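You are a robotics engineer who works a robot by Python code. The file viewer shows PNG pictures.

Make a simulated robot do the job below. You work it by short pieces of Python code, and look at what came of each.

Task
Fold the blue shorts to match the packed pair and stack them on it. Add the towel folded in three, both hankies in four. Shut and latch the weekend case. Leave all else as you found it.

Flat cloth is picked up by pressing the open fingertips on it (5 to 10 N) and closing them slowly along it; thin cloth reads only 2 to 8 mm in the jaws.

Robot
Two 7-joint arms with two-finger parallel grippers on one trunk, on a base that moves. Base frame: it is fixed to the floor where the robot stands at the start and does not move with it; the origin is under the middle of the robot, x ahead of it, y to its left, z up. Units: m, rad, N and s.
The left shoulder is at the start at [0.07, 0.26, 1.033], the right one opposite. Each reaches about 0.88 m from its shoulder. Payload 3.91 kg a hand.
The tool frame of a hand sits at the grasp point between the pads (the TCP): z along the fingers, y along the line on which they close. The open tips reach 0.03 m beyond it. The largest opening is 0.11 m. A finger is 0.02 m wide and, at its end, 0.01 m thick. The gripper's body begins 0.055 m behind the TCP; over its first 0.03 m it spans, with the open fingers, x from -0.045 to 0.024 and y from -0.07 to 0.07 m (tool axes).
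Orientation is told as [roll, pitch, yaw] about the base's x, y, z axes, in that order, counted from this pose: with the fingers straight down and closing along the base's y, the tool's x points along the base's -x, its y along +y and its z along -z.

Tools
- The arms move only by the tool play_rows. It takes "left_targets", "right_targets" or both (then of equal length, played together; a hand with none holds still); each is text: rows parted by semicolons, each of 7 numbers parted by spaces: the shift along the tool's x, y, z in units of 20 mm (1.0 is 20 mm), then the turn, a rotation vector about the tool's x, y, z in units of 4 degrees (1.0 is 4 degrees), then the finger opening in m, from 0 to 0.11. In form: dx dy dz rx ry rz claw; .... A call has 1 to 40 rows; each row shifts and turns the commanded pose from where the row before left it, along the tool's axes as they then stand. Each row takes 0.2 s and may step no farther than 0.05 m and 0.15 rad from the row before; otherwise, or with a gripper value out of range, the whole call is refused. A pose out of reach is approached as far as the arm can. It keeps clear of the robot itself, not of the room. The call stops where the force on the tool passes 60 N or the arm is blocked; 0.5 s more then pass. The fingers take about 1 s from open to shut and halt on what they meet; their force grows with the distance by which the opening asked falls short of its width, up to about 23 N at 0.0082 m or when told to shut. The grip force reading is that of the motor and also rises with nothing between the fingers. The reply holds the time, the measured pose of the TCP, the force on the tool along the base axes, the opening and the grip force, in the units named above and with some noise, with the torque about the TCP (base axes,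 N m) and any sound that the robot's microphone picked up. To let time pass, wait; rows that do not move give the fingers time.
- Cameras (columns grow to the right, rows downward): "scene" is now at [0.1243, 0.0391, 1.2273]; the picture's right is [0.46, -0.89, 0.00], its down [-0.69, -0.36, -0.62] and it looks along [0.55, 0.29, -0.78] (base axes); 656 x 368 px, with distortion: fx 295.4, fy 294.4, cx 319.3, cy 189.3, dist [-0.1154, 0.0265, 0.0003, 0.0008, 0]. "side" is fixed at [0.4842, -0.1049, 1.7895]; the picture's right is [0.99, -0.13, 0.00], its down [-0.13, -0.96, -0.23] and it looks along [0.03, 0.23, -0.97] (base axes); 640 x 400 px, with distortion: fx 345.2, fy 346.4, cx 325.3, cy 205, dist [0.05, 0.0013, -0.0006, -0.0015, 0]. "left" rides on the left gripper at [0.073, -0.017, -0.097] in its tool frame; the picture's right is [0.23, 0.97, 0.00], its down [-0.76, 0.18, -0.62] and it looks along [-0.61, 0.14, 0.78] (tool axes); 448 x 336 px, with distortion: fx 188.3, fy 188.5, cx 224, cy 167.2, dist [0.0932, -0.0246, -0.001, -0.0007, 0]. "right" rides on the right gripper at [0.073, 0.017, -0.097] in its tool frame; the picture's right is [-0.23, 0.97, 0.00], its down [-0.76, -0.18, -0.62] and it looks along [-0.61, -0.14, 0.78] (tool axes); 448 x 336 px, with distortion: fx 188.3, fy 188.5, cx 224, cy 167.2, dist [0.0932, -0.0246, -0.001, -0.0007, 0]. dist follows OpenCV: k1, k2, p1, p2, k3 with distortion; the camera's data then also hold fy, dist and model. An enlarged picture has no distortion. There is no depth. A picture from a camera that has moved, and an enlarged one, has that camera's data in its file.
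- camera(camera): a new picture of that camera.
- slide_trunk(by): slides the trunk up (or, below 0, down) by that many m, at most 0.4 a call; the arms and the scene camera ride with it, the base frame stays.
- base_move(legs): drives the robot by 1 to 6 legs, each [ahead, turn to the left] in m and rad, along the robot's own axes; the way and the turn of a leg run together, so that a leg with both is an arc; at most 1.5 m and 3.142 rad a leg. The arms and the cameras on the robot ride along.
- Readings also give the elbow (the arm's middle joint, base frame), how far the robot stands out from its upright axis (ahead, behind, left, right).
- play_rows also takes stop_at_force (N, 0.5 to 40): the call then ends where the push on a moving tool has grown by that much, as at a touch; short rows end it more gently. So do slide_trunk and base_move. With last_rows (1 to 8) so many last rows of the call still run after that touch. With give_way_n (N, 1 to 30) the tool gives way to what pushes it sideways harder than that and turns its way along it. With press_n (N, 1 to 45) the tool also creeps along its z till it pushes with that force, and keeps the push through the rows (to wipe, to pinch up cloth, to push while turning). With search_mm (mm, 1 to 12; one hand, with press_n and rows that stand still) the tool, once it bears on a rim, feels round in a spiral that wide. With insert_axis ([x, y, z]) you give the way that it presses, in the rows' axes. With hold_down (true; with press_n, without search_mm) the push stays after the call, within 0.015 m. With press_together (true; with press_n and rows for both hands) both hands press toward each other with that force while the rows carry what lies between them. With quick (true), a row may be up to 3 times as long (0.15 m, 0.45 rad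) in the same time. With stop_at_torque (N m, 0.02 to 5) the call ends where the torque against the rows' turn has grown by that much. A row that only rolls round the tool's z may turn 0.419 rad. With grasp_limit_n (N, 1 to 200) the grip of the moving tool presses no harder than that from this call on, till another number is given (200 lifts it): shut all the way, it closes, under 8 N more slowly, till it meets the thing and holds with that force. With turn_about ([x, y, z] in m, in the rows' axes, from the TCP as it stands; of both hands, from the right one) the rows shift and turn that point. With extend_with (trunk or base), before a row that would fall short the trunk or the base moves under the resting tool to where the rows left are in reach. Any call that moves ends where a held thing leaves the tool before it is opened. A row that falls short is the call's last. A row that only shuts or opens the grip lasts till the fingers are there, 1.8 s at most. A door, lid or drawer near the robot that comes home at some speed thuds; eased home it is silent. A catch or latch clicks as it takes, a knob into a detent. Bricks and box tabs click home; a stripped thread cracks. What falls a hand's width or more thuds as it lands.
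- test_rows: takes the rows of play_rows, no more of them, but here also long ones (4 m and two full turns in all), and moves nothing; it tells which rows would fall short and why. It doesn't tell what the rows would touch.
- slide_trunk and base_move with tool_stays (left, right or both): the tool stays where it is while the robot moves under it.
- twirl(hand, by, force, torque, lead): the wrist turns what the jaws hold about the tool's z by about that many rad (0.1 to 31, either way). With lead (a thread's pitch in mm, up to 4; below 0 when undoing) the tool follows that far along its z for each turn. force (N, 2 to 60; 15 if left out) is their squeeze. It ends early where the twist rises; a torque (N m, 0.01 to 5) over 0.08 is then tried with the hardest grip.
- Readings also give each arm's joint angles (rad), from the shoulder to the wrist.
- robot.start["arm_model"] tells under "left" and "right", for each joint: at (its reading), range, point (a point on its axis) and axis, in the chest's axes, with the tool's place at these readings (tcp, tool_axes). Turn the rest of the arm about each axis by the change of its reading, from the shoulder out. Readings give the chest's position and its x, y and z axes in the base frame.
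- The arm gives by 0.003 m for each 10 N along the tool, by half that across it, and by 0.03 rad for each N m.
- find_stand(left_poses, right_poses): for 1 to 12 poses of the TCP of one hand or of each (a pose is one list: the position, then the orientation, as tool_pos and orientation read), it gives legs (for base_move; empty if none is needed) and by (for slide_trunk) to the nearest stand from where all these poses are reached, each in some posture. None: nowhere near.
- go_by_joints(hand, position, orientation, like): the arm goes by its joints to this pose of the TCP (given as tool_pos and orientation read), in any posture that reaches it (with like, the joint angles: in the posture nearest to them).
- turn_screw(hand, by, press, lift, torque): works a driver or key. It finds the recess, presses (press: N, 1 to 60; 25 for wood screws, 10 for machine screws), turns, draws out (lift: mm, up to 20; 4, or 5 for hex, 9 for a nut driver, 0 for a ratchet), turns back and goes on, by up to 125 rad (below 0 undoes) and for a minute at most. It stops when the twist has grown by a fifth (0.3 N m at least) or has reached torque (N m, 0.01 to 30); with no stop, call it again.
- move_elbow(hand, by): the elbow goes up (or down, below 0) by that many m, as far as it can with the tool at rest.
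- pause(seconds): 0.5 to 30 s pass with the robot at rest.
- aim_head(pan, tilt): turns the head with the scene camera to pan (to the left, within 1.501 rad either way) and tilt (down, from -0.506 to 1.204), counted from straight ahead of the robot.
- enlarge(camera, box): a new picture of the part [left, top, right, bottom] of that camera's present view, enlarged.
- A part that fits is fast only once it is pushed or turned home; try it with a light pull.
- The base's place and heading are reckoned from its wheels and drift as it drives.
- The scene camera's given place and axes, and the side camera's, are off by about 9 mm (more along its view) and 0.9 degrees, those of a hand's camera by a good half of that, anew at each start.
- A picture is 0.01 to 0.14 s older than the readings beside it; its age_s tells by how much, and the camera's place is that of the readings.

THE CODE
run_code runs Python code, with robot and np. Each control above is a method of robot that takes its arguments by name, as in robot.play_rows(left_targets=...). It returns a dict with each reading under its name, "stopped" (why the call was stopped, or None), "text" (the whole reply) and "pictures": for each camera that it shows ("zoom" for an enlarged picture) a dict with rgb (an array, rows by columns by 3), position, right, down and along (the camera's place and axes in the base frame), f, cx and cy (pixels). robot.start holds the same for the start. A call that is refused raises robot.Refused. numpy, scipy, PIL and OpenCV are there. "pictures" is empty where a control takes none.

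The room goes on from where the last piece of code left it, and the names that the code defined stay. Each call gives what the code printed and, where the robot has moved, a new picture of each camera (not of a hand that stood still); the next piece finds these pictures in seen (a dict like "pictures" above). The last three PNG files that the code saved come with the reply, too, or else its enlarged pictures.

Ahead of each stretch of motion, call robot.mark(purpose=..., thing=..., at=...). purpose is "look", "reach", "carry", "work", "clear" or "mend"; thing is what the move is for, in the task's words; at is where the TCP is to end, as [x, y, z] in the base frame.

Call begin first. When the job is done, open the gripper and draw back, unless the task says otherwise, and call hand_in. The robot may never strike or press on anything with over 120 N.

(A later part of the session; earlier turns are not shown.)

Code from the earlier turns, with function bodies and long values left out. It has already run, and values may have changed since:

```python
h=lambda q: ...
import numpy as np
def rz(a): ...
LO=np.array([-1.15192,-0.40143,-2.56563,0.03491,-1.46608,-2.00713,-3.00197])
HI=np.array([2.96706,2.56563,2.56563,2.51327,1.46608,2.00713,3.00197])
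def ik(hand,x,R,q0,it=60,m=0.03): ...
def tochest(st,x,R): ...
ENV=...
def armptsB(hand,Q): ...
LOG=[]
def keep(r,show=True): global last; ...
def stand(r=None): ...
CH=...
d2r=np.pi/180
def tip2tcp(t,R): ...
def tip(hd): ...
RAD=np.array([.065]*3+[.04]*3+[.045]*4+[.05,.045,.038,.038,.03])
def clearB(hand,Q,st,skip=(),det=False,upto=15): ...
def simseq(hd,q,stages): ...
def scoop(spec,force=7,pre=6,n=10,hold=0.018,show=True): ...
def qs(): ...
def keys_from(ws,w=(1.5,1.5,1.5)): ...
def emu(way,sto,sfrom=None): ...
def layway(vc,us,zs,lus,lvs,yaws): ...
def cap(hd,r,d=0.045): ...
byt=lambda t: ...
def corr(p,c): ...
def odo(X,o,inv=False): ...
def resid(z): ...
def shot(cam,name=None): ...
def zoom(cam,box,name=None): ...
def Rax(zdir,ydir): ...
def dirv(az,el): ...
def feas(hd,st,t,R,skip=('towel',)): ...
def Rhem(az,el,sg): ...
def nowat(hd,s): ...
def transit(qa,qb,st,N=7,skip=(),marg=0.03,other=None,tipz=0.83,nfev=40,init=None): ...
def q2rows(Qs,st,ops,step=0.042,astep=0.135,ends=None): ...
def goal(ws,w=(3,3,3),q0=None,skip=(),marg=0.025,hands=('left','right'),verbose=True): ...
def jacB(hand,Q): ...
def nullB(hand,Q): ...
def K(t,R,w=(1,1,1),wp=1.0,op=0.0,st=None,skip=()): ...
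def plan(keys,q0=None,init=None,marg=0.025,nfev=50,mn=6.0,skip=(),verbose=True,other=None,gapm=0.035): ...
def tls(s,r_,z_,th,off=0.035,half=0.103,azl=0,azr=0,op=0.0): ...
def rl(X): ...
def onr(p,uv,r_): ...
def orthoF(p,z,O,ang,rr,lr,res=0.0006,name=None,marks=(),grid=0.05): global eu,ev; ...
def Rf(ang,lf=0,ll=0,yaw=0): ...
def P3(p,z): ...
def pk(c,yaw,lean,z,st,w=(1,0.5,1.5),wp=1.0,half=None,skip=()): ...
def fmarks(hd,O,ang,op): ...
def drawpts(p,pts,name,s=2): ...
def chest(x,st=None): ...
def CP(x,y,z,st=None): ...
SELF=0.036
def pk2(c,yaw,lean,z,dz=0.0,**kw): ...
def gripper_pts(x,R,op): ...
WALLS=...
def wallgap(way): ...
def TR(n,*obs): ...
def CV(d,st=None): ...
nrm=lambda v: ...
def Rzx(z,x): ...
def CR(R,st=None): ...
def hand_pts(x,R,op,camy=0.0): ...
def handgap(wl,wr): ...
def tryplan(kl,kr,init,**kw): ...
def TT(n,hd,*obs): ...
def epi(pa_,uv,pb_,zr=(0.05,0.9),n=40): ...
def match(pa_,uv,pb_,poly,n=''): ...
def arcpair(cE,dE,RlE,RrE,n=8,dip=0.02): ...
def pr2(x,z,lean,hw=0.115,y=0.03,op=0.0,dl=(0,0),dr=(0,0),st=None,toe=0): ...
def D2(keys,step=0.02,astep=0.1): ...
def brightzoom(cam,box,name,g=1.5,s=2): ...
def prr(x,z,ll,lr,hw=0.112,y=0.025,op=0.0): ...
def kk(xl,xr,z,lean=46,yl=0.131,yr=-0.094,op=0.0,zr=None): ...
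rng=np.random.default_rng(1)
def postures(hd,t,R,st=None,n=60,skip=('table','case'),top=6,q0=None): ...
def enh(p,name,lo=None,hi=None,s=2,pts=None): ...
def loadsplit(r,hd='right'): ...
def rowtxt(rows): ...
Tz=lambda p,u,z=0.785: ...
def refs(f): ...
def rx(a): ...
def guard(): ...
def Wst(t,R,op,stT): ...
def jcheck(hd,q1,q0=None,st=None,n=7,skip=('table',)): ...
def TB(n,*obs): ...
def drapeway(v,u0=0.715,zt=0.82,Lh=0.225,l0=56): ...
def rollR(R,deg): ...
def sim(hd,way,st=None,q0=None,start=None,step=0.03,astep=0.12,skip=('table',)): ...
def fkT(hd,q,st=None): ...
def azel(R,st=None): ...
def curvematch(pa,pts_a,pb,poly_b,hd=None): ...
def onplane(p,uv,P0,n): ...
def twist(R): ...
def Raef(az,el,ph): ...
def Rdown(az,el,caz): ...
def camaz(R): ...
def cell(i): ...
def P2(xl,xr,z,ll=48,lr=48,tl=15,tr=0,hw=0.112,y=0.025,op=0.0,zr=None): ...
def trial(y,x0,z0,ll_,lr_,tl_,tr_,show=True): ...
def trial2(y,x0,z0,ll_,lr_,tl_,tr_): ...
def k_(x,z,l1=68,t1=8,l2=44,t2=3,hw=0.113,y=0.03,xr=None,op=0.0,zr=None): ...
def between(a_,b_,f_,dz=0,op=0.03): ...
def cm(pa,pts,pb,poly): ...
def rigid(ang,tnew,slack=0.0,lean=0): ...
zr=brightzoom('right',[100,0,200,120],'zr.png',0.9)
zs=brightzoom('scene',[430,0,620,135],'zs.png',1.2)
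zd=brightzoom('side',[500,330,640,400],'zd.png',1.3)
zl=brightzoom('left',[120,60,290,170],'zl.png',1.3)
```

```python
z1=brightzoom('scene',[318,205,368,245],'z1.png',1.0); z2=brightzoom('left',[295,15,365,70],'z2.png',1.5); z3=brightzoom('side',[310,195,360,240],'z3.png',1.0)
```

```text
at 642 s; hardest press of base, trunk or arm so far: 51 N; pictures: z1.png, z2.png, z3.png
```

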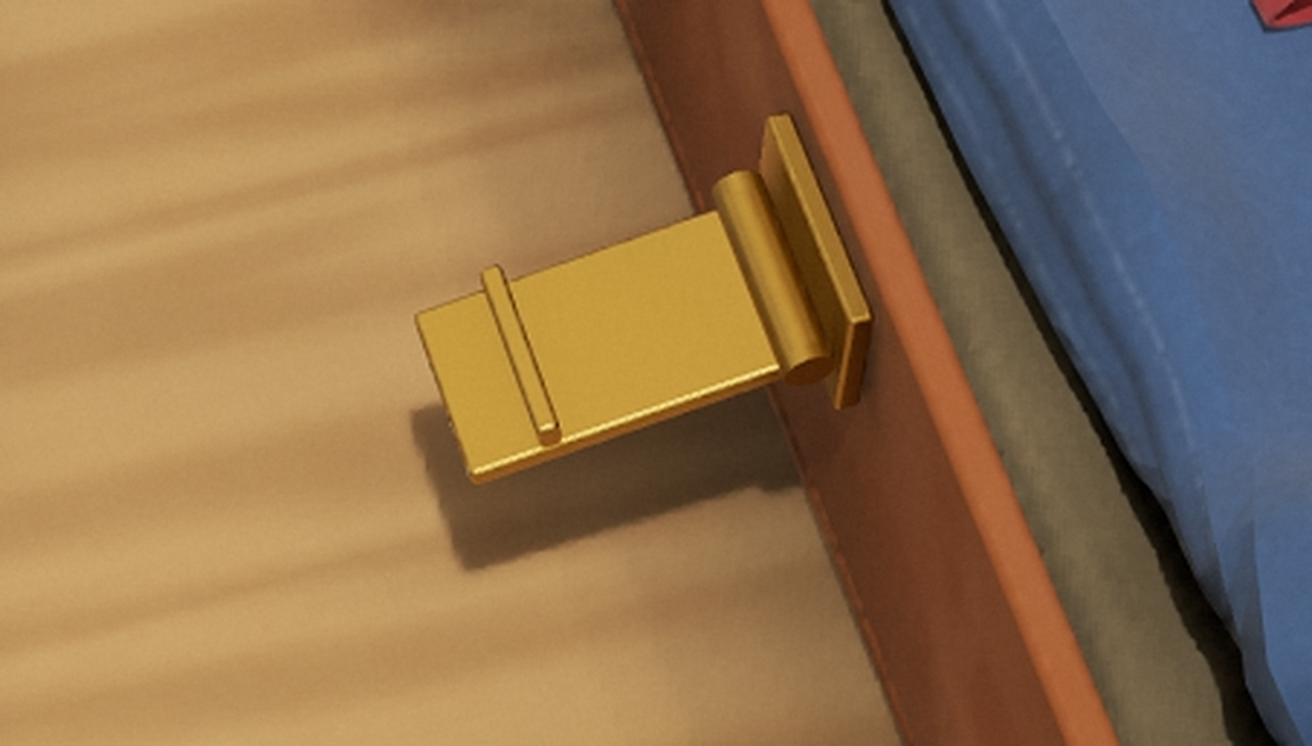

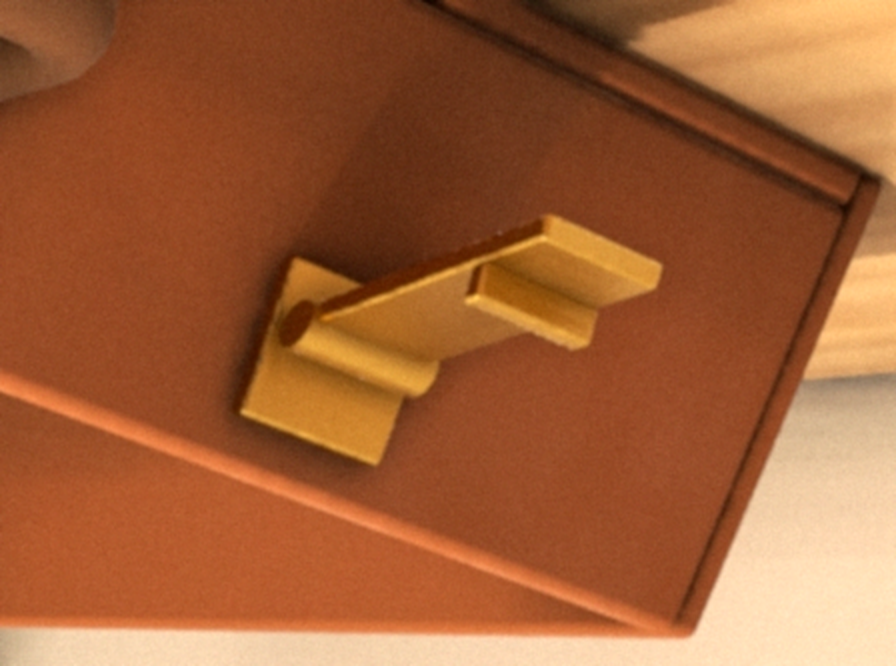

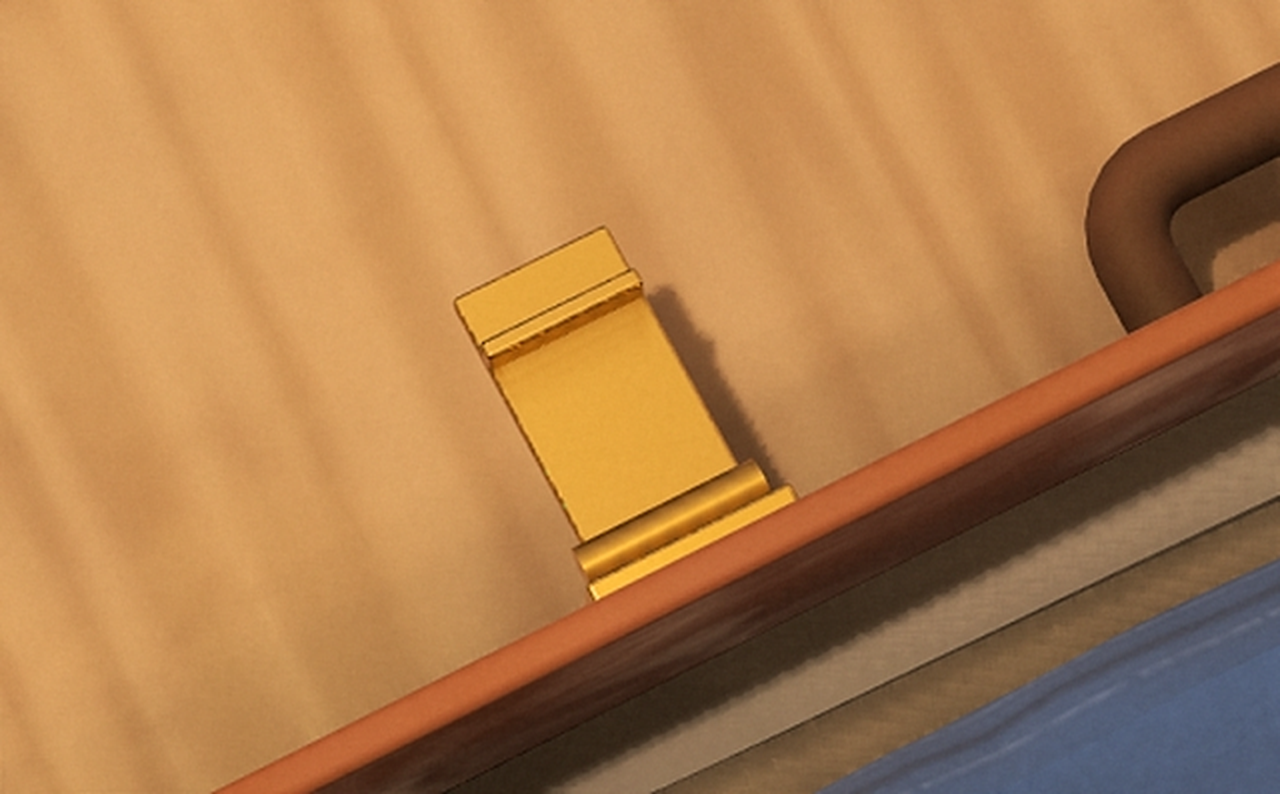

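```python
TB('L1 tip far',(z1,h((415,316))),(z3,h((606,227))))
TB('L1 tip near',(z1,h((472,474))),(z3,h((454,301))))
TB('L1 ridge near top',(z1,h((548,427))),(z3,h((484,350))))
TB('L1 pin near',(z1,h((806,372))),(z3,h((582,565))))
TB('L1 plate top far',(z1,h((778,115))),(z3,h((792,490))))
z4=brightzoom('scene',[292,130,336,165],'z4.png',1.0); z5=brightzoom('side',[402,150,452,195],'z5.png',1.0)
```

```text
L1 tip far [ 0.542 -0.07   0.827] [0.0017 0.0017]
L1 tip near [ 0.515 -0.07   0.828] [0.0017 0.0017]
L1 ridge near top [ 0.515 -0.081  0.837] [0.0017 0.0017]
L1 pin near [ 0.513 -0.119  0.837] [0.0015 0.0015]
L1 plate top far [ 0.546 -0.125  0.853] [0.0016 0.0016]
at 642 s; hardest press of base, trunk or arm so far: 51 N; pictures: z4.png, z5.png
```

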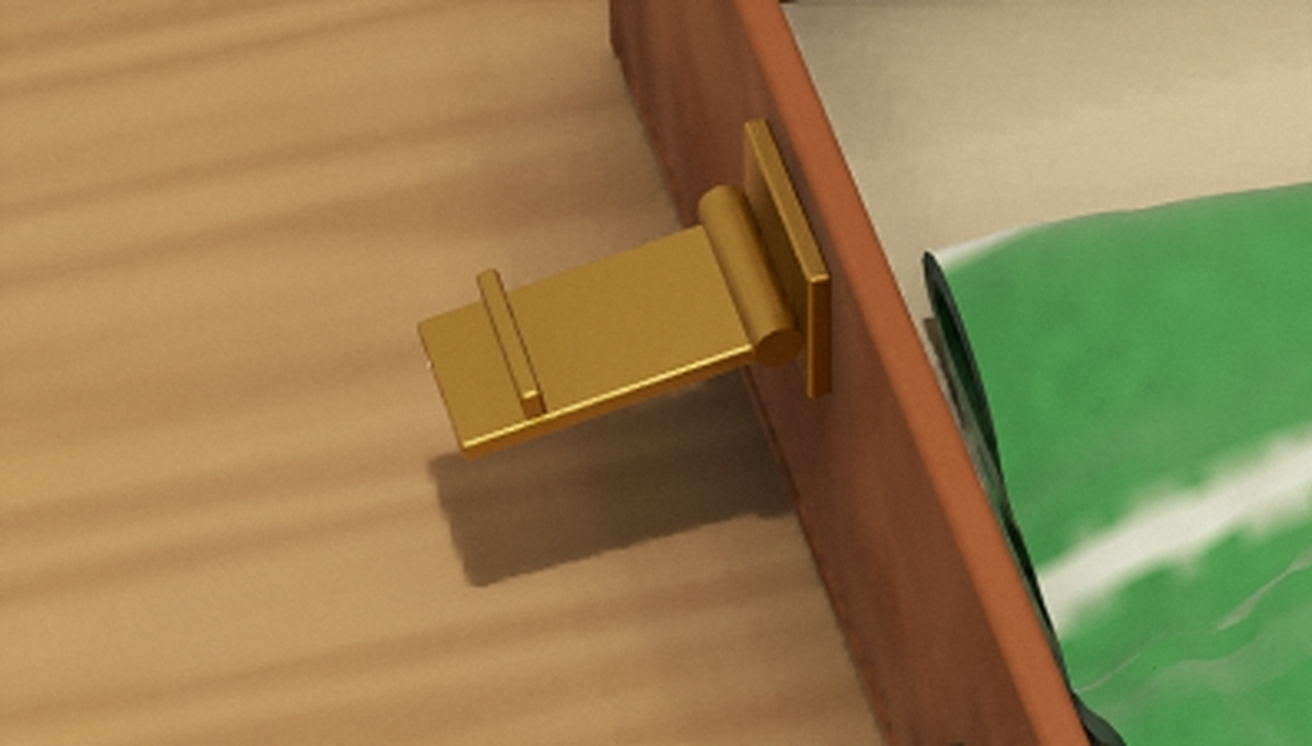

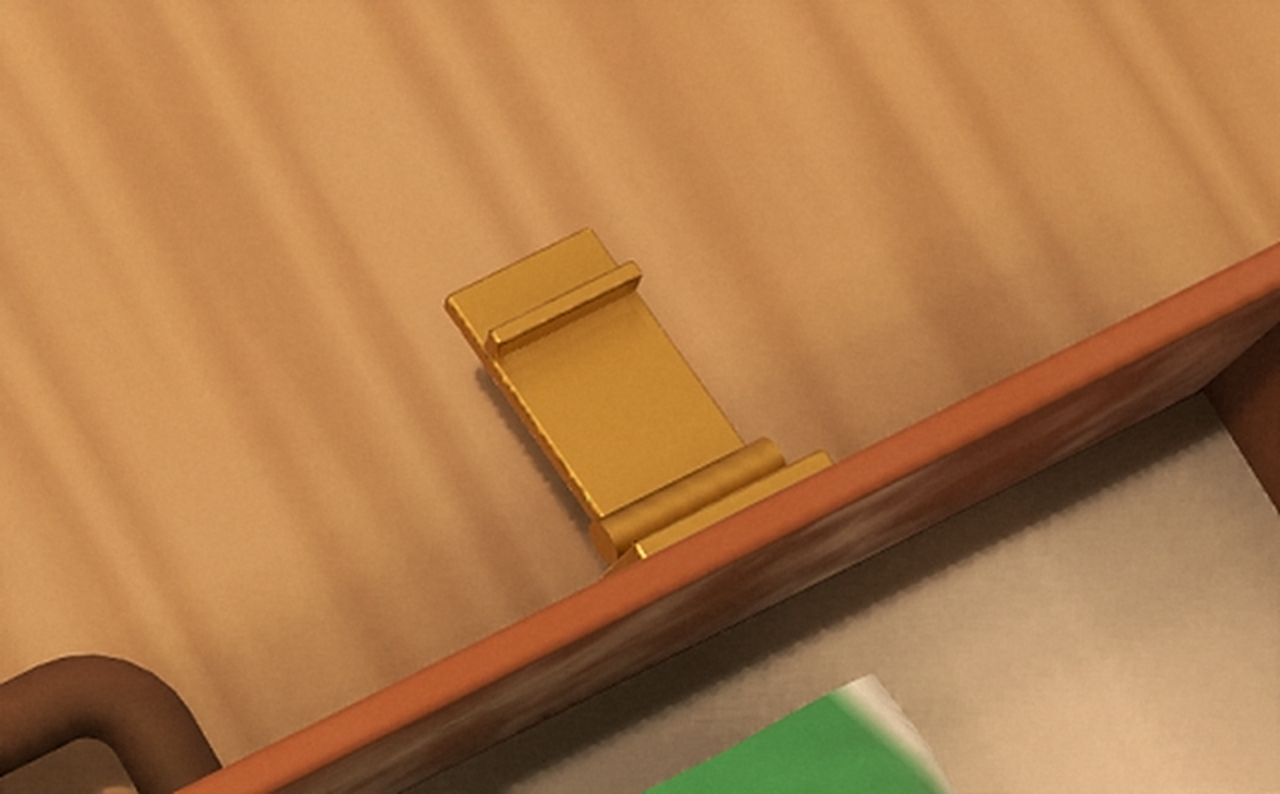

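```python
import inspect, time
guard()
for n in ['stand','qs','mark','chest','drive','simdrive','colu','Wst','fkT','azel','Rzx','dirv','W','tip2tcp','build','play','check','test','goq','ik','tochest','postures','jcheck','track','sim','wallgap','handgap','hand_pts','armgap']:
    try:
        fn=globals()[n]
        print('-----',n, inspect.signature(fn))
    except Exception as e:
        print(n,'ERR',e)
print(WALLS.keys() if isinstance(WALLS,dict) else WALLS)
print(ENV)
```

```text
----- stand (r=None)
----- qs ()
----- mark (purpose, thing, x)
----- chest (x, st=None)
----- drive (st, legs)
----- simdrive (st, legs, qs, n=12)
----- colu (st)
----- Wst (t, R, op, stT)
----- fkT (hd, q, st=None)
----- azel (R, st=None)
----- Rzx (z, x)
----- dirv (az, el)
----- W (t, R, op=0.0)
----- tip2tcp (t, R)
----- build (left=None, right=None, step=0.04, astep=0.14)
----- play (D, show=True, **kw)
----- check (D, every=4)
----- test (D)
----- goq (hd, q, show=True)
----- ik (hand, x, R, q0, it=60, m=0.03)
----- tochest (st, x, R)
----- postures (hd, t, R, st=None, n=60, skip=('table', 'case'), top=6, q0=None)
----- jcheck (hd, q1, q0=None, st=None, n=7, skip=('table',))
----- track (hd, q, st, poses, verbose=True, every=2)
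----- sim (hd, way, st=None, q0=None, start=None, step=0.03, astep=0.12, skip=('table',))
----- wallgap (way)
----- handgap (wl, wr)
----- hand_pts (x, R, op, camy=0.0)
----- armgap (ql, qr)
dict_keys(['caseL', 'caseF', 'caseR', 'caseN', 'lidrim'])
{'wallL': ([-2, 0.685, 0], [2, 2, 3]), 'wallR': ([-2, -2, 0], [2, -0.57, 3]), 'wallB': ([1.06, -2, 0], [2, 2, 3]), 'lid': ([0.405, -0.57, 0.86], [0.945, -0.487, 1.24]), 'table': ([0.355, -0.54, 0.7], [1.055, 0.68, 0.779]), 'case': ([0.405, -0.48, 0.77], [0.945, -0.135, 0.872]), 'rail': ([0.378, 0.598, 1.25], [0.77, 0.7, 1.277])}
at 642 s; hardest press of base, trunk or arm so far: 51 N; pictures: none, as the robot has not moved
```

```python
import dis
def src(n):
    import re
    for i in range(400,-1,-1):
        try:
            s=CELLS[i]
        except Exception as e:
            continue
        m=re.search(r'^def '+n+r'\(.*?(?=^\S)', s+'\nX', re.S|re.M)
        if m: return m.group(0)
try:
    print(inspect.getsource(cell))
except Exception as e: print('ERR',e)
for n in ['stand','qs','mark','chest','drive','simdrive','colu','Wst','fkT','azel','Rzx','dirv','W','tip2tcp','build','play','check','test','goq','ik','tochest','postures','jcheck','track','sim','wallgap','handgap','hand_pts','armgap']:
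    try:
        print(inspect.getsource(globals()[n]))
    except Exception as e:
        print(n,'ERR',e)
```

```text
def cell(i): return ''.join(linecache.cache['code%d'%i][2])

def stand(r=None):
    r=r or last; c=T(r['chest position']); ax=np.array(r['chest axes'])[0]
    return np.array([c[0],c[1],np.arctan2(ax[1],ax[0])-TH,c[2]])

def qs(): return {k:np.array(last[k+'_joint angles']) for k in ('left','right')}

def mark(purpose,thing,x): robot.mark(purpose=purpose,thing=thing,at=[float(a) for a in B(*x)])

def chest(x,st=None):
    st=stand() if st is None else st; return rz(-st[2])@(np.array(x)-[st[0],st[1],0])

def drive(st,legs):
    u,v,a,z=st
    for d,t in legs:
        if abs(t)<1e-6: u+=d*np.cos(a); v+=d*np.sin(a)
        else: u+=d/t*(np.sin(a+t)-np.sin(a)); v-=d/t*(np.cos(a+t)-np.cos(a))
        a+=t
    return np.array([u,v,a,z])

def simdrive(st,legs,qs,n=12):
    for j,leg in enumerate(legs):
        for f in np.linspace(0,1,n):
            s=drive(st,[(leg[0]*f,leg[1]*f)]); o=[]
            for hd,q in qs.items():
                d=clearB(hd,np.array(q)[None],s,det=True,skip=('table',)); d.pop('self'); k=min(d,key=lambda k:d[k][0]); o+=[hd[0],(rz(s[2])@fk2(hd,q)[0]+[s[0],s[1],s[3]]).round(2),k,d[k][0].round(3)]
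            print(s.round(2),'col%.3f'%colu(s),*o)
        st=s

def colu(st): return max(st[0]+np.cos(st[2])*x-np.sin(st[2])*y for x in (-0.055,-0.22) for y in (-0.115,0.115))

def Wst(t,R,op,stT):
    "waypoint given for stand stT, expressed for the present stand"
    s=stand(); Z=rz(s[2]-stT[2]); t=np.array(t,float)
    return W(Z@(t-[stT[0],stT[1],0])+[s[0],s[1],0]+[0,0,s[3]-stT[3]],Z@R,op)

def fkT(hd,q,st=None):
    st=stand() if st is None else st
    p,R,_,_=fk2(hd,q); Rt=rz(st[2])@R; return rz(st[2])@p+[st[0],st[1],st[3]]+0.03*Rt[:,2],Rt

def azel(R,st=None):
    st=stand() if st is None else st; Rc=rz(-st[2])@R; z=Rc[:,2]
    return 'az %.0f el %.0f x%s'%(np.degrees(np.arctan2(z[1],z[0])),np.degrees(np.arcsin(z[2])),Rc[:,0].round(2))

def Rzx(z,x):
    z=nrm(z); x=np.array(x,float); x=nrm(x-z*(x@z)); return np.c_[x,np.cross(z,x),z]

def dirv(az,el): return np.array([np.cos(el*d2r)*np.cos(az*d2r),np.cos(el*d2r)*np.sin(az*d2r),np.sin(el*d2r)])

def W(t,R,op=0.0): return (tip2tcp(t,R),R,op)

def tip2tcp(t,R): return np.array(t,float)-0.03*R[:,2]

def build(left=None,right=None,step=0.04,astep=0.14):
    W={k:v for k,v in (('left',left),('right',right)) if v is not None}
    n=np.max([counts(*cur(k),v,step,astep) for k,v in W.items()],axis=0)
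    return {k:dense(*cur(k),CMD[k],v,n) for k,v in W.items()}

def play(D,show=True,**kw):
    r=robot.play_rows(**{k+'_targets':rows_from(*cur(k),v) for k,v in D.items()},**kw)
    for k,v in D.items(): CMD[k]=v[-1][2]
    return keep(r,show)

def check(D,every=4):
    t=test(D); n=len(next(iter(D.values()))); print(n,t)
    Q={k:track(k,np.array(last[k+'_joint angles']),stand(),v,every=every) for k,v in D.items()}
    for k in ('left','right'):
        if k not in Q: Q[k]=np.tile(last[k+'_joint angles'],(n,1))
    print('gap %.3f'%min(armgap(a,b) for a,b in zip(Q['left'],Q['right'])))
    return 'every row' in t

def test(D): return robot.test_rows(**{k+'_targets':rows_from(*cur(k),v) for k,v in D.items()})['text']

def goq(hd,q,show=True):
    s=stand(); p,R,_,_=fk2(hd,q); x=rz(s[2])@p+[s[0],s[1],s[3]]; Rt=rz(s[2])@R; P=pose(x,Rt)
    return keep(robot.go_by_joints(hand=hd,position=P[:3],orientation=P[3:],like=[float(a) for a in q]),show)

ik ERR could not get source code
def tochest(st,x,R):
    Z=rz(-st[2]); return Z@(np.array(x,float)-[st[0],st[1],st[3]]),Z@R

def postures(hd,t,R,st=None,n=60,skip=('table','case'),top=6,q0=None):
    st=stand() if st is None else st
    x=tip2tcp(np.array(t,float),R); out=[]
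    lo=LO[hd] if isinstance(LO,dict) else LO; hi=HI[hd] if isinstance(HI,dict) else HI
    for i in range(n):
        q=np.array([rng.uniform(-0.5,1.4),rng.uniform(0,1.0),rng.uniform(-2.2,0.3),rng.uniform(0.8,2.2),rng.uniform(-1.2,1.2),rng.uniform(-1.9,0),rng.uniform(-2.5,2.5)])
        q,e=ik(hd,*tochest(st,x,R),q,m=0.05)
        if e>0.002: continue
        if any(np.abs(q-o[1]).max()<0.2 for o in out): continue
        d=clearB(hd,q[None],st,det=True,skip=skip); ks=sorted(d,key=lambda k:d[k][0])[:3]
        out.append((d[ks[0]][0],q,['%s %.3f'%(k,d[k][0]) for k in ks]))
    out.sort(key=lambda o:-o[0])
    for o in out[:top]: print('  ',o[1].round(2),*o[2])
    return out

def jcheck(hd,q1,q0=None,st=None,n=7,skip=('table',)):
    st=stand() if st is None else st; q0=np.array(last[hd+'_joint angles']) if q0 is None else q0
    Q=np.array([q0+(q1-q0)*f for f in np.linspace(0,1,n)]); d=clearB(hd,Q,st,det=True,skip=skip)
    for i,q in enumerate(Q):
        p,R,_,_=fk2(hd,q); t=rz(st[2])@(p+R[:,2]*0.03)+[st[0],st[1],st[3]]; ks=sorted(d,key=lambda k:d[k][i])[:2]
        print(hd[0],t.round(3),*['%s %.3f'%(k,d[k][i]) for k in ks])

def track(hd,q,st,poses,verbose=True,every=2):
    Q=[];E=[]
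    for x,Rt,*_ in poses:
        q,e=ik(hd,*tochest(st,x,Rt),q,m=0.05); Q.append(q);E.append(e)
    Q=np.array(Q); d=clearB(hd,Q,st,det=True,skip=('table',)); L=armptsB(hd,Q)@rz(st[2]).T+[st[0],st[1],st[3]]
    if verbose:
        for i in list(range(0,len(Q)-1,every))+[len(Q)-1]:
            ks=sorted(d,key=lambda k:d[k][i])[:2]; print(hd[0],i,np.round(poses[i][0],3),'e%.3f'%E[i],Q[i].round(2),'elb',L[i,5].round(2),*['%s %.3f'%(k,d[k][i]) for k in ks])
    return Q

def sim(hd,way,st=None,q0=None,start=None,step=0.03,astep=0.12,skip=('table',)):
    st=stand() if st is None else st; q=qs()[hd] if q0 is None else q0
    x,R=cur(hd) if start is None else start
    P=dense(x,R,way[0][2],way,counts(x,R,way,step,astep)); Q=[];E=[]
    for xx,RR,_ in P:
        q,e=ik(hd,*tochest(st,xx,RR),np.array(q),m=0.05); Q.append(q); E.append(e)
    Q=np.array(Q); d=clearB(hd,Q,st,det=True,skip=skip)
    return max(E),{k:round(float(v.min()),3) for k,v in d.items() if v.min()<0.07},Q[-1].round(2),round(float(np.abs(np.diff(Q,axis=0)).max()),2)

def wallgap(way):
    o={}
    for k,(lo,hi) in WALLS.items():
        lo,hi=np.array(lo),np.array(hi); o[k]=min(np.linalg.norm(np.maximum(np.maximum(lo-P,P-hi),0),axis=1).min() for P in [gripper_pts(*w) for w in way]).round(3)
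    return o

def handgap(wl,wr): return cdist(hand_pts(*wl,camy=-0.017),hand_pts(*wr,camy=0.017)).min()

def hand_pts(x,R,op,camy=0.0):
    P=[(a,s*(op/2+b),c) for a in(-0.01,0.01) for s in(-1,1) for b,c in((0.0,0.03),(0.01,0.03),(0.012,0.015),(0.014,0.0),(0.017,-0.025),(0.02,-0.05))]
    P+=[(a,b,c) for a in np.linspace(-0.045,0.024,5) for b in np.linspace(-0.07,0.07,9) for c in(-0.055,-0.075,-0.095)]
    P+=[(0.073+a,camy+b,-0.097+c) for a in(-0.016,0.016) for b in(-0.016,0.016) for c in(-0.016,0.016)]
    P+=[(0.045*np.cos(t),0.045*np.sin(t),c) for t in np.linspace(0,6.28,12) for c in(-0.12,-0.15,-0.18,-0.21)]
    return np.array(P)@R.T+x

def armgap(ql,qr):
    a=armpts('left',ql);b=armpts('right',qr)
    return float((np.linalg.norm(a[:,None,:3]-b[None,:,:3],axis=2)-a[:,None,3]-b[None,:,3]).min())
at 642 s; hardest press of base, trunk or arm so far: 51 N; pictures: none, as the robot has not moved
```

```python
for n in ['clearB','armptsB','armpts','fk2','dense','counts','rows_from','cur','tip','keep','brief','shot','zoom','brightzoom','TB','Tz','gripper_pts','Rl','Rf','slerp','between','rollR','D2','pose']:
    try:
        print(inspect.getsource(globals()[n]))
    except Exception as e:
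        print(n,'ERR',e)
print(LO,HI,SELF)
s1=shot('scene'); s2=shot('side')
from PIL import Image
Image.fromarray(s1['rgb']).resize((1312,736),Image.LANCZOS).save('a.png')
Image.fromarray(s2['rgb']).resize((1280,800),Image.LANCZOS).save('b.png')
```

```text
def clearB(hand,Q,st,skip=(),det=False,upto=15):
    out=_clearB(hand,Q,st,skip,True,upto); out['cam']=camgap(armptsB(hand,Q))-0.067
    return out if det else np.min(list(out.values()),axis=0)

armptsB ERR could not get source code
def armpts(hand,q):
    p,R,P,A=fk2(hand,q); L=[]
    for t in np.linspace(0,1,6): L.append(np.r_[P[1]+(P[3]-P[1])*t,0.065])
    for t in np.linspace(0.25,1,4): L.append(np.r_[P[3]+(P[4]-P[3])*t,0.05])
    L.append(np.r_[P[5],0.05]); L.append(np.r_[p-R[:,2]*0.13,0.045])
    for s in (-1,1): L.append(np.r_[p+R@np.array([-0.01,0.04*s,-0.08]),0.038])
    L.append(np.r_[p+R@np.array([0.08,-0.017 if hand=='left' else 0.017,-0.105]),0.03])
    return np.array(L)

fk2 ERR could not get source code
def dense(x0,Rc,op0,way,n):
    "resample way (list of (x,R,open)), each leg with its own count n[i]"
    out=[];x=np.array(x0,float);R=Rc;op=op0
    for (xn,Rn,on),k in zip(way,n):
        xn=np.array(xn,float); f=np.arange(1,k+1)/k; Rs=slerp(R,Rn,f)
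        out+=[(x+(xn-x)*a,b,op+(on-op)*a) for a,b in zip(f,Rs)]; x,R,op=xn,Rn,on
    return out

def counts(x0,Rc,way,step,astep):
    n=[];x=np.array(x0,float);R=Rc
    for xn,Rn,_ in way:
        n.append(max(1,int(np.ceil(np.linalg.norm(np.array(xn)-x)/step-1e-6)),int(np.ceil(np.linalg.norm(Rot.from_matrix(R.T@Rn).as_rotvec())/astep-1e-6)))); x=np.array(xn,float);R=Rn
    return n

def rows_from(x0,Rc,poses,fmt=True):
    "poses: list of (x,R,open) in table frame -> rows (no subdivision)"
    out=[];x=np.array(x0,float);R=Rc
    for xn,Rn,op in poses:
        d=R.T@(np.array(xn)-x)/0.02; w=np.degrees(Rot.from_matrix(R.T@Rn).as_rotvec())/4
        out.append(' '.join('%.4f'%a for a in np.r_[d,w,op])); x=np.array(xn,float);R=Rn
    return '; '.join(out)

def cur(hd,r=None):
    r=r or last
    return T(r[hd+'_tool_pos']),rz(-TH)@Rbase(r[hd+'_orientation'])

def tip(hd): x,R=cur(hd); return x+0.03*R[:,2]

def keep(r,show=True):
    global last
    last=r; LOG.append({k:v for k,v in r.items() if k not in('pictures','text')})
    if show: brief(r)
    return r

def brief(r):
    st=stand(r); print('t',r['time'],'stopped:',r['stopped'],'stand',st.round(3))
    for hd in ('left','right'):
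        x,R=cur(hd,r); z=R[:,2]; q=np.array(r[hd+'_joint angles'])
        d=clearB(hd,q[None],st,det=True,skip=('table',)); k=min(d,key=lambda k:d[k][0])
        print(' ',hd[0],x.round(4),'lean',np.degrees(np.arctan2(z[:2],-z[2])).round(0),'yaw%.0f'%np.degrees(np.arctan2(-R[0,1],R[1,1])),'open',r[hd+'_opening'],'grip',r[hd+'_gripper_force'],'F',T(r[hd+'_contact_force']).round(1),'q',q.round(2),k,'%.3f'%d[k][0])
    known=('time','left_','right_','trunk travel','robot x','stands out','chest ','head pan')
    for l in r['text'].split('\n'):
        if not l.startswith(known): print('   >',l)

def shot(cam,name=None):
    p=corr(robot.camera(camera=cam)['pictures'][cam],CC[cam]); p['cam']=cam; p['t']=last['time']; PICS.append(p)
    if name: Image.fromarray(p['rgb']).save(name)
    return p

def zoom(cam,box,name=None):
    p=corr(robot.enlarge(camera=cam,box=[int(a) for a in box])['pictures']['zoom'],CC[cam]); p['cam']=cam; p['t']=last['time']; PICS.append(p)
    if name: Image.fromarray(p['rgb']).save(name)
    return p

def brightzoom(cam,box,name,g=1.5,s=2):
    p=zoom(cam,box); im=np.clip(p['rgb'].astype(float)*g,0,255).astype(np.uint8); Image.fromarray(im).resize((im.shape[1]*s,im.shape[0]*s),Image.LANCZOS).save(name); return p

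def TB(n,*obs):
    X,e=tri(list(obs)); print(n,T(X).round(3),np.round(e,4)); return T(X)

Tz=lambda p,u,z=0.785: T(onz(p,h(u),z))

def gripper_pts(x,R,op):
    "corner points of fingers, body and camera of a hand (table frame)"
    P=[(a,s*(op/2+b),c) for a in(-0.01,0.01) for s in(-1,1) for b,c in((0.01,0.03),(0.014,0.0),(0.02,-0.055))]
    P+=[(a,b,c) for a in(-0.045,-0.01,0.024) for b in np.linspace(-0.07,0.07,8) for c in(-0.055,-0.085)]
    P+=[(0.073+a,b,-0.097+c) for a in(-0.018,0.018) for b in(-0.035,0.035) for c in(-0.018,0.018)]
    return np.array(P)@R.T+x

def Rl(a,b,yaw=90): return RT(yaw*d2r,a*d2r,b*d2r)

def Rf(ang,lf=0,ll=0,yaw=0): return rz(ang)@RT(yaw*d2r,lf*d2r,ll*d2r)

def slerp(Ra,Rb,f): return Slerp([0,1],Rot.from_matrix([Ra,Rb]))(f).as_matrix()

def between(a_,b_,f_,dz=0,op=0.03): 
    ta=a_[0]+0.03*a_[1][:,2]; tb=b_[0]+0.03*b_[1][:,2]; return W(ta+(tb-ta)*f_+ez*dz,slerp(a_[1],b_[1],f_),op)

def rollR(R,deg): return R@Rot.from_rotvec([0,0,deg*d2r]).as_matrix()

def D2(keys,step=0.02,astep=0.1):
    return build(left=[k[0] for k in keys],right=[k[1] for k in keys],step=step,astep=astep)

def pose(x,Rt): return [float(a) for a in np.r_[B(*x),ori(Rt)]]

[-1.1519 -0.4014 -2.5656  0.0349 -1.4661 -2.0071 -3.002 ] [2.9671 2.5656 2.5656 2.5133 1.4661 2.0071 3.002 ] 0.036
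at 642 s; hardest press of base, trunk or arm so far: 51 N; pictures: a.png, b.png
```

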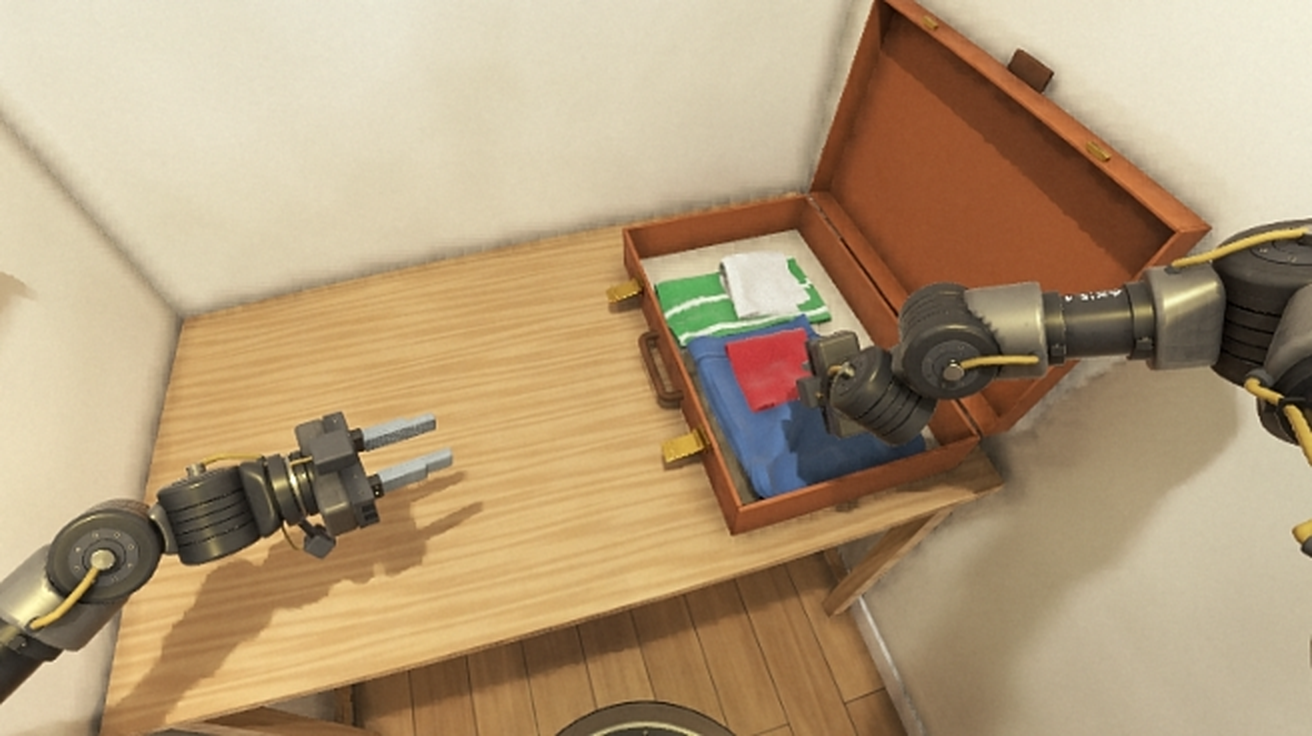

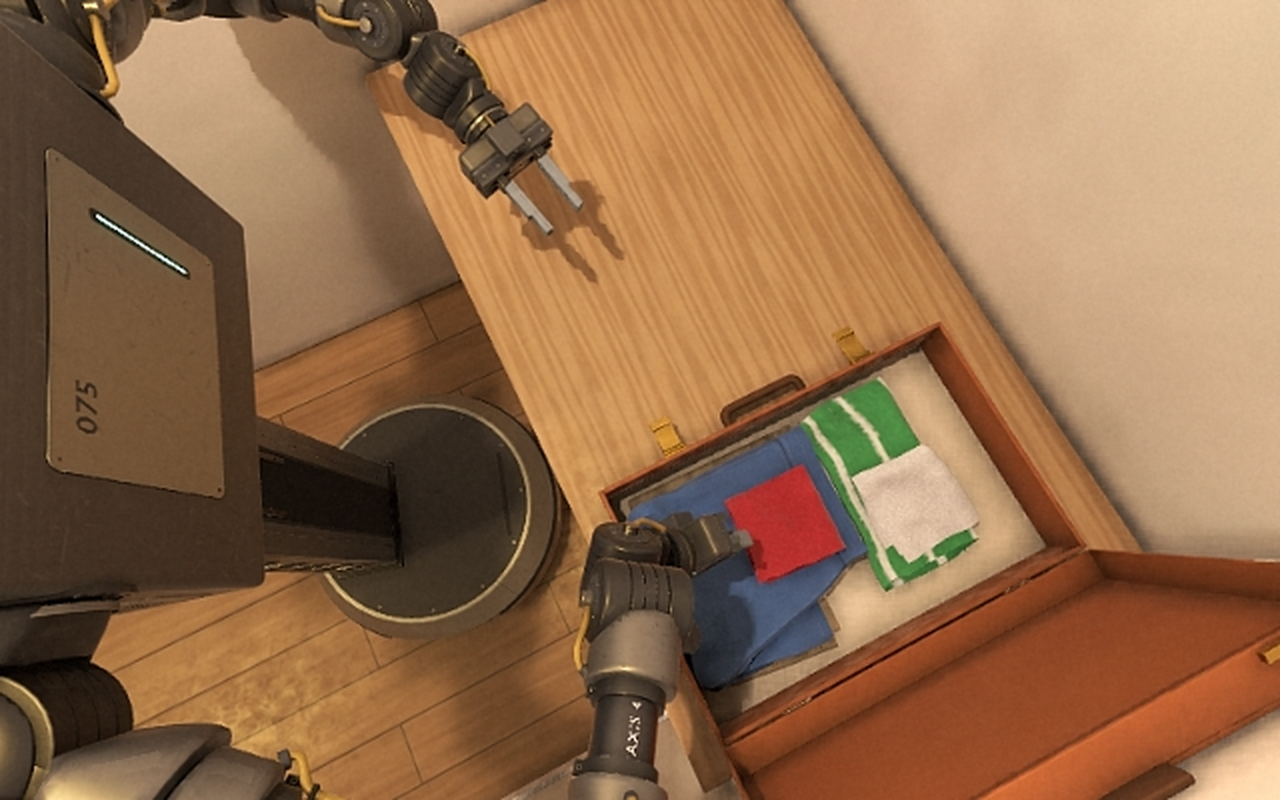

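```python
import linecache,re
ks=sorted([int(k[4:]) for k in linecache.cache if re.fullmatch(r'code\d+',k)])
print(ks[0],ks[-1],len(ks))
S=[]
for r in LOG:
    try: s=stand(r).round(2)
    except Exception: continue
    if not S or np.abs(s-S[-1][1])[:3].max()>0.02 or abs(s[3]-S[-1][1][3])>0.05: S.append((r['time'],s))
for t,s in S: print(t,s)
print(last['text'])
```

```text
0 396 397
6.3 [ 0.    0.   -0.33  1.38]
25.6 [0.24 0.08 0.99 1.38]
48.2 [ 0.16 -0.    0.58  1.38]
81.9 [ 0.16 -0.    0.14  1.38]
84.8 [ 0.16 -0.    0.36  1.38]
104.7 [ 0.16 -0.   -0.43  1.38]
124.6 [0.24 0.02 1.05 1.38]
147.3 [0.24 0.02 0.28 1.38]
174.0 [0.29 0.04 0.42 1.38]
234.6 [ 0.29  0.04 -0.48  1.38]
307.4 [0.29 0.04 0.19 1.38]
420.4 [ 0.33  0.04 -0.05  1.33]
442.7 [ 0.16  0.08 -0.3   1.33]
482.8 [0.3  0.05 0.25 1.38]
592.9 [ 0.33  0.05 -0.01  1.38]
627.0 [ 0.04  0.1  -0.28  1.33]
time: 642.2
left_tool_pos: [0.4188, 0.3639, 1.0084]
left_orientation: [0.016, -1.309, -0.972]
left_contact_force: [-0.5, -0.6, 0.0]
left_moment: [0.02, -0.01, 0.06]
left_opening: 0.0387
left_gripper_force: 0.1
left_joint angles: [-0.105, 0.915, -0.262, 2.1, -0.524, 0.103, 0.745]
left_elbow: [0.052, 0.665, 1.094]
right_tool_pos: [0.5782, -0.0805, 0.9381]
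right_orientation: [-0.7, 0.155, 1.841]
right_contact_force: [0.7, 0.4, -0.4]
right_moment: [-0.03, 0.03, -0.02]
right_opening: 0.0182
right_gripper_force: 0.1
right_joint angles: [1.389, 0.609, -2.016, 1.906, -0.686, -0.96, 0.723]
right_elbow: [0.417, -0.327, 1.261]
right joints allow a turn about the tool's z of: [5.411, -4.014]
trunk travel left (down, up): [-0.842, 0.098]
robot x, y, heading: [0.0052, 0.1023, 0.05]
stands out: [0.6, 0.28, 0.64, 0.53]
chest position: [0.006, 0.1064, 1.3332]
chest axes: [[0.9987, 0.0516, -0.0001], [-0.0516, 0.9987, -0.0001], [0.0001, 0.0001, 1.0]]
head pan, tilt: [0.0, 0.949]
hardest press of base, trunk or arm so far: 51 N
at 642 s; hardest press of base, trunk or arm so far: 51 N; pictures: none, as the robot has not moved
```

```python
print(CH,RAD)
for n,a,b in (('tipA',(418,325),(591,229)),('tipB',(464,446),(445,300)),('pin',(776,348),(606,540))):
    try: TB(n,(z4,h(a)),(z5,h(b)))
    except Exception as e: print(e)
zt=brightzoom('scene',(470,5,570,61),'a.png',1.2)
zl=brightzoom('scene',(285,120,385,176),'b.png',1.0)
zw=brightzoom('scene',(335,110,435,166),'c.png',1.0)
```

```text
[([-0.06, -0.176, -0.195], [0.128, 0.176, 0.07]), ([-0.06, -0.07, 0.07], [0.14, 0.07, 0.27]), ([-0.22, -0.11, -1.2], [-0.06, 0.11, 0.0])] [0.065 0.065 0.065 0.04  0.04  0.04  0.045 0.045 0.045 0.045 0.05  0.045 0.038 0.038 0.03 ]
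tipA [ 0.843 -0.07   0.828] [0.0026 0.0026]
tipB [ 0.814 -0.07   0.83 ] [0.0026 0.0026]
pin [ 0.814 -0.119  0.838] [0.0023 0.0023]
at 642 s; hardest press of base, trunk or arm so far: 51 N; pictures: a.png, b.png, c.png
```

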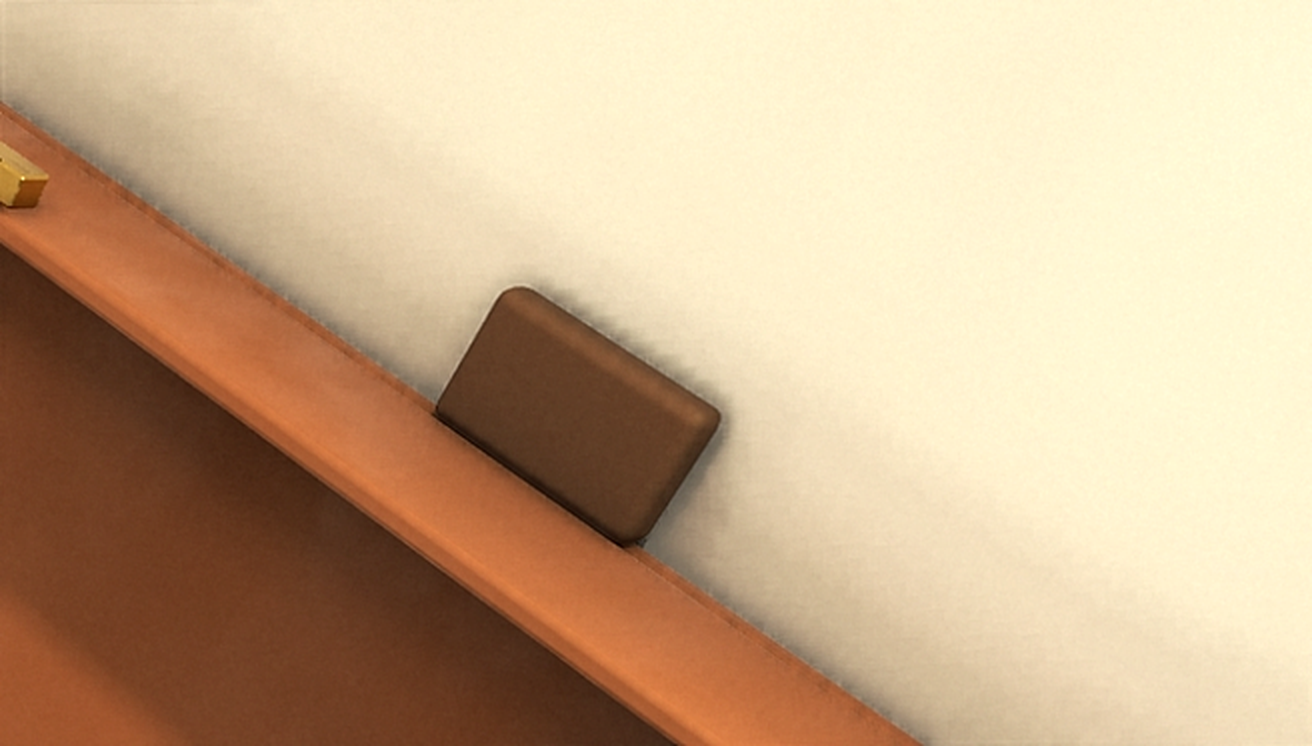

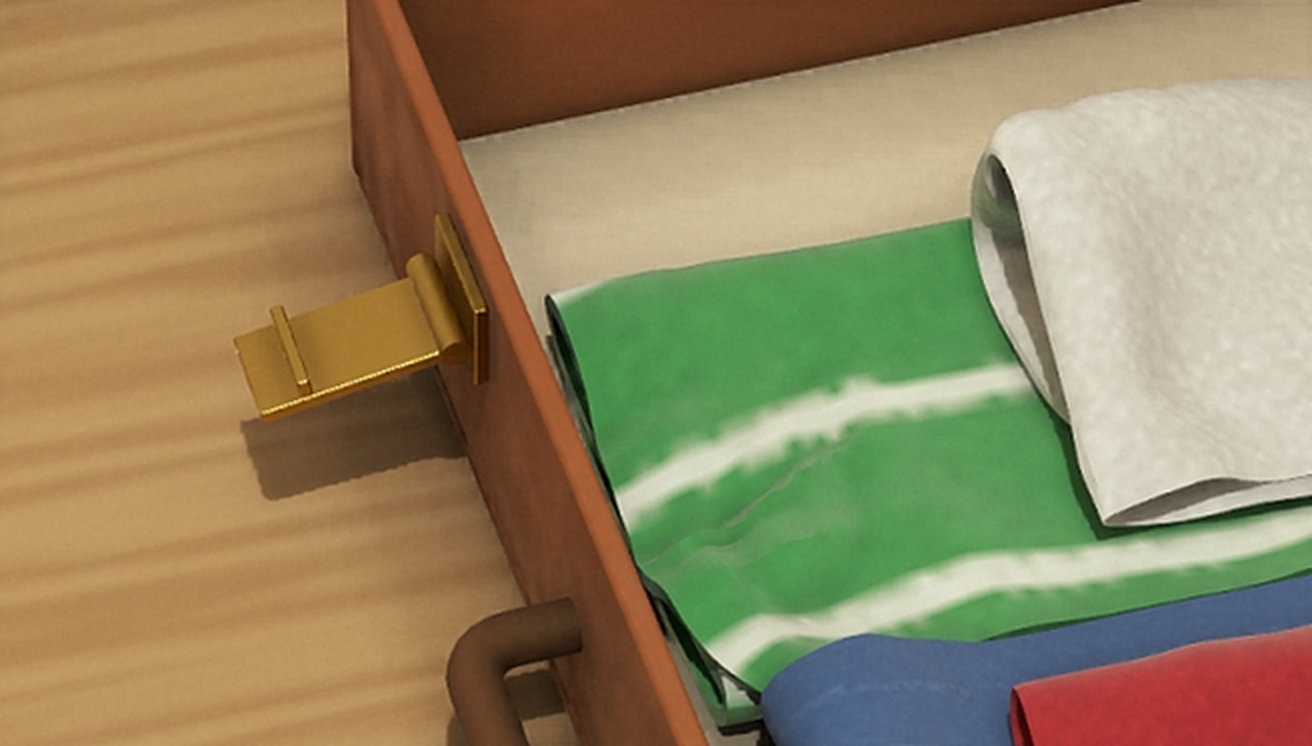

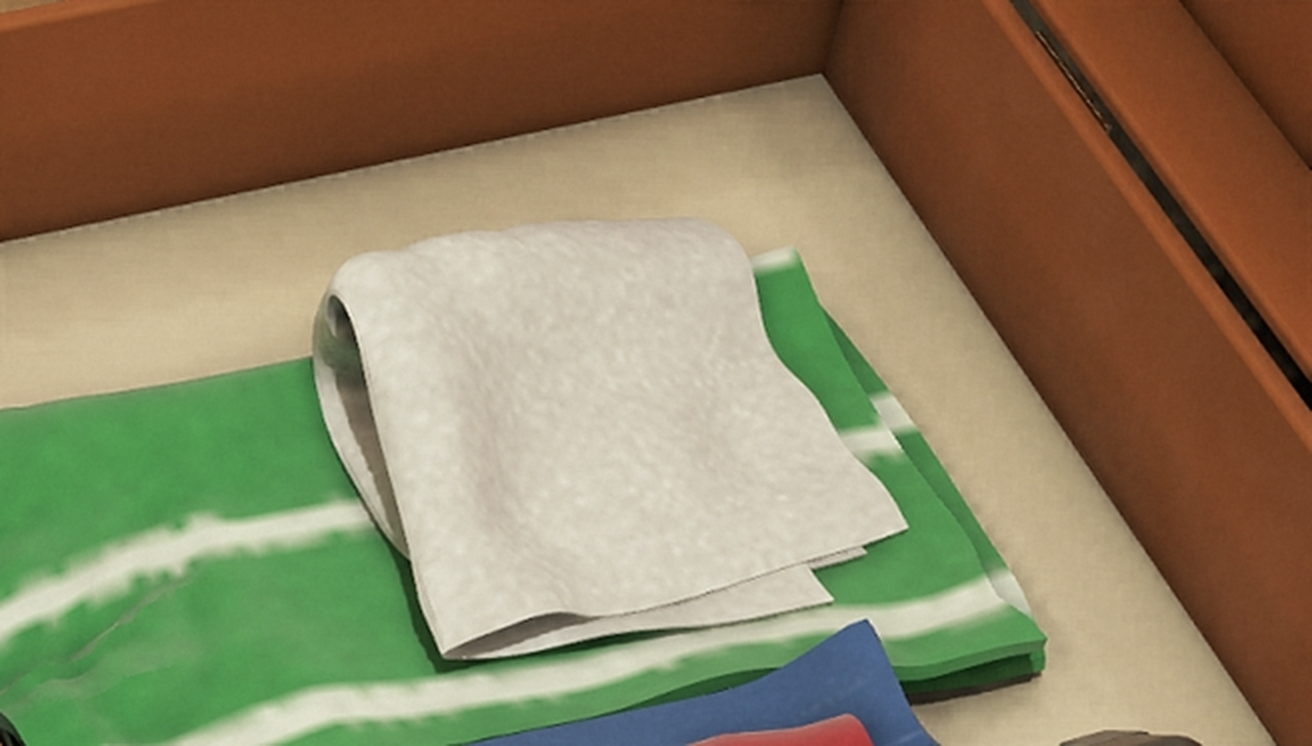

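```python
HG=np.array([-0.479,0.868])
def lidpt(th,r,n,u=0.678):
    a=th*d2r; return np.array([u,HG[0]+r*np.cos(a)-n*np.sin(a),HG[1]+r*np.sin(a)+n*np.cos(a)])
def lidgap(hd,q,st,th,upto=15):
    L=armptsB(hd,np.array(q)[None])[0][:upto]; X=L@rz(st[2]).T+[st[0],st[1],st[3]]
    a=th*d2r; dv=X[:,1]-HG[0]; dz=X[:,2]-HG[1]
    Y=np.c_[X[:,0],dv*np.cos(a)+dz*np.sin(a),-dv*np.sin(a)+dz*np.cos(a)]
    lo=np.array([0.405,0,0]); hi=np.array([0.95,0.347,0.046])
    return (np.linalg.norm(np.maximum(np.maximum(lo-Y,Y-hi),0),axis=1)-RAD[:upto]).min()
def Rp(el,camup=True,az=-90): return Rzx(dirv(az,el),dirv(az,el+90)*(1 if camup else -1))
def rq(): return np.array([rng.uniform(-0.5,2.0),rng.uniform(0,1.5),rng.uniform(-2.2,0.6),rng.uniform(0.5,2.2),rng.uniform(-1.2,1.2),rng.uniform(-1.9,1.9),rng.uniform(-2.5,2.5)])
def score(hd,q,st,th,skip=('table','lid')):
    d=clearB(hd,q[None],st,det=True,skip=skip); d={k:float(v[0]) for k,v in d.items()}
    # hand spheres are near the right wall by design: use arm spheres only for it
    L=armptsB(hd,q[None])[0]; X=L@rz(st[2]).T+[st[0],st[1],st[3]]
    d['wallR']=float((X[:11,1]+0.562-RAD[:11]).min())
    d['lidm']=lidgap(hd,q,st,th,11)
    k=min(d,key=d.get); return d[k],k
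def arcbest(hd,st,els,camup,n=12,ths=(95,80,65,50,35,20,0)):
    best=(-9,None,None)
    for i in range(n):
        q=rq(); Q=[]; sc=(9,None); ok=True
        for j,th in enumerate(ths):
            R=Rp(np.interp(th,[0,95],[els[1],els[0]]),camup); x=tip2tcp(lidpt(th,0.361,0.042),R)
            q,e=ik(hd,*tochest(st,x,R),q,m=0.08)
            if e>0.002: ok=False;break
            s=score(hd,q,st,th); Q.append(q)
            if s[0]<sc[0]: sc=(s[0],s[1]+'@%d'%th)
        if ok and sc[0]>best[0]: best=(sc[0],sc[1],np.array(Q))
    return best
t0=time.time()
for st in ([0.309,0.022,-0.279,1.333],[0.309,0.022,-0.279,1.42],[0.28,0.10,-0.2,1.40],[0.27,0.12,-0.45,1.40],[0.33,-0.02,-0.6,1.36]):
    st=np.array(st)
    for hd in ('right','left'):
        for camup,els in ((True,(-40,-20)),(False,(-45,-20))):
            b=arcbest(hd,st,els,camup,n=10)
            print(st,hd,camup,'%.3f'%b[0],b[1],None if b[2] is None else (b[2][0].round(2),b[2][-1].round(2)))
print(time.time()-t0)
```

```text
[ 0.309  0.022 -0.279  1.333] right True -9.000 None None
[ 0.309  0.022 -0.279  1.333] right False -9.000 None None
[ 0.309  0.022 -0.279  1.333] left True -9.000 None None
[ 0.309  0.022 -0.279  1.333] left False -9.000 None None
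[ 0.309  0.022 -0.279  1.42 ] right True -9.000 None None
[ 0.309  0.022 -0.279  1.42 ] right False -9.000 None None
[ 0.309  0.022 -0.279  1.42 ] left True -9.000 None None
[ 0.309  0.022 -0.279  1.42 ] left False -9.000 None None
[ 0.28  0.1  -0.2   1.4 ] right True -9.000 None None
[ 0.28  0.1  -0.2   1.4 ] right False -9.000 None None
[ 0.28  0.1  -0.2   1.4 ] left True -9.000 None None
[ 0.28  0.1  -0.2   1.4 ] left False -9.000 None None
[ 0.27  0.12 -0.45  1.4 ] right True -9.000 None None
[ 0.27  0.12 -0.45  1.4 ] right False -9.000 None None
[ 0.27  0.12 -0.45  1.4 ] left True -9.000 None None
[ 0.27  0.12 -0.45  1.4 ] left False -9.000 None None
[ 0.33 -0.02 -0.6   1.36] right True -9.000 None None
[ 0.33 -0.02 -0.6   1.36] right False -9.000 None None
[ 0.33 -0.02 -0.6   1.36] left True -9.000 None None
[ 0.33 -0.02 -0.6   1.36] left False -9.000 None None
1.4828040599822998
at 642 s; hardest press of base, trunk or arm so far: 51 N; pictures: none, as the robot has not moved
```

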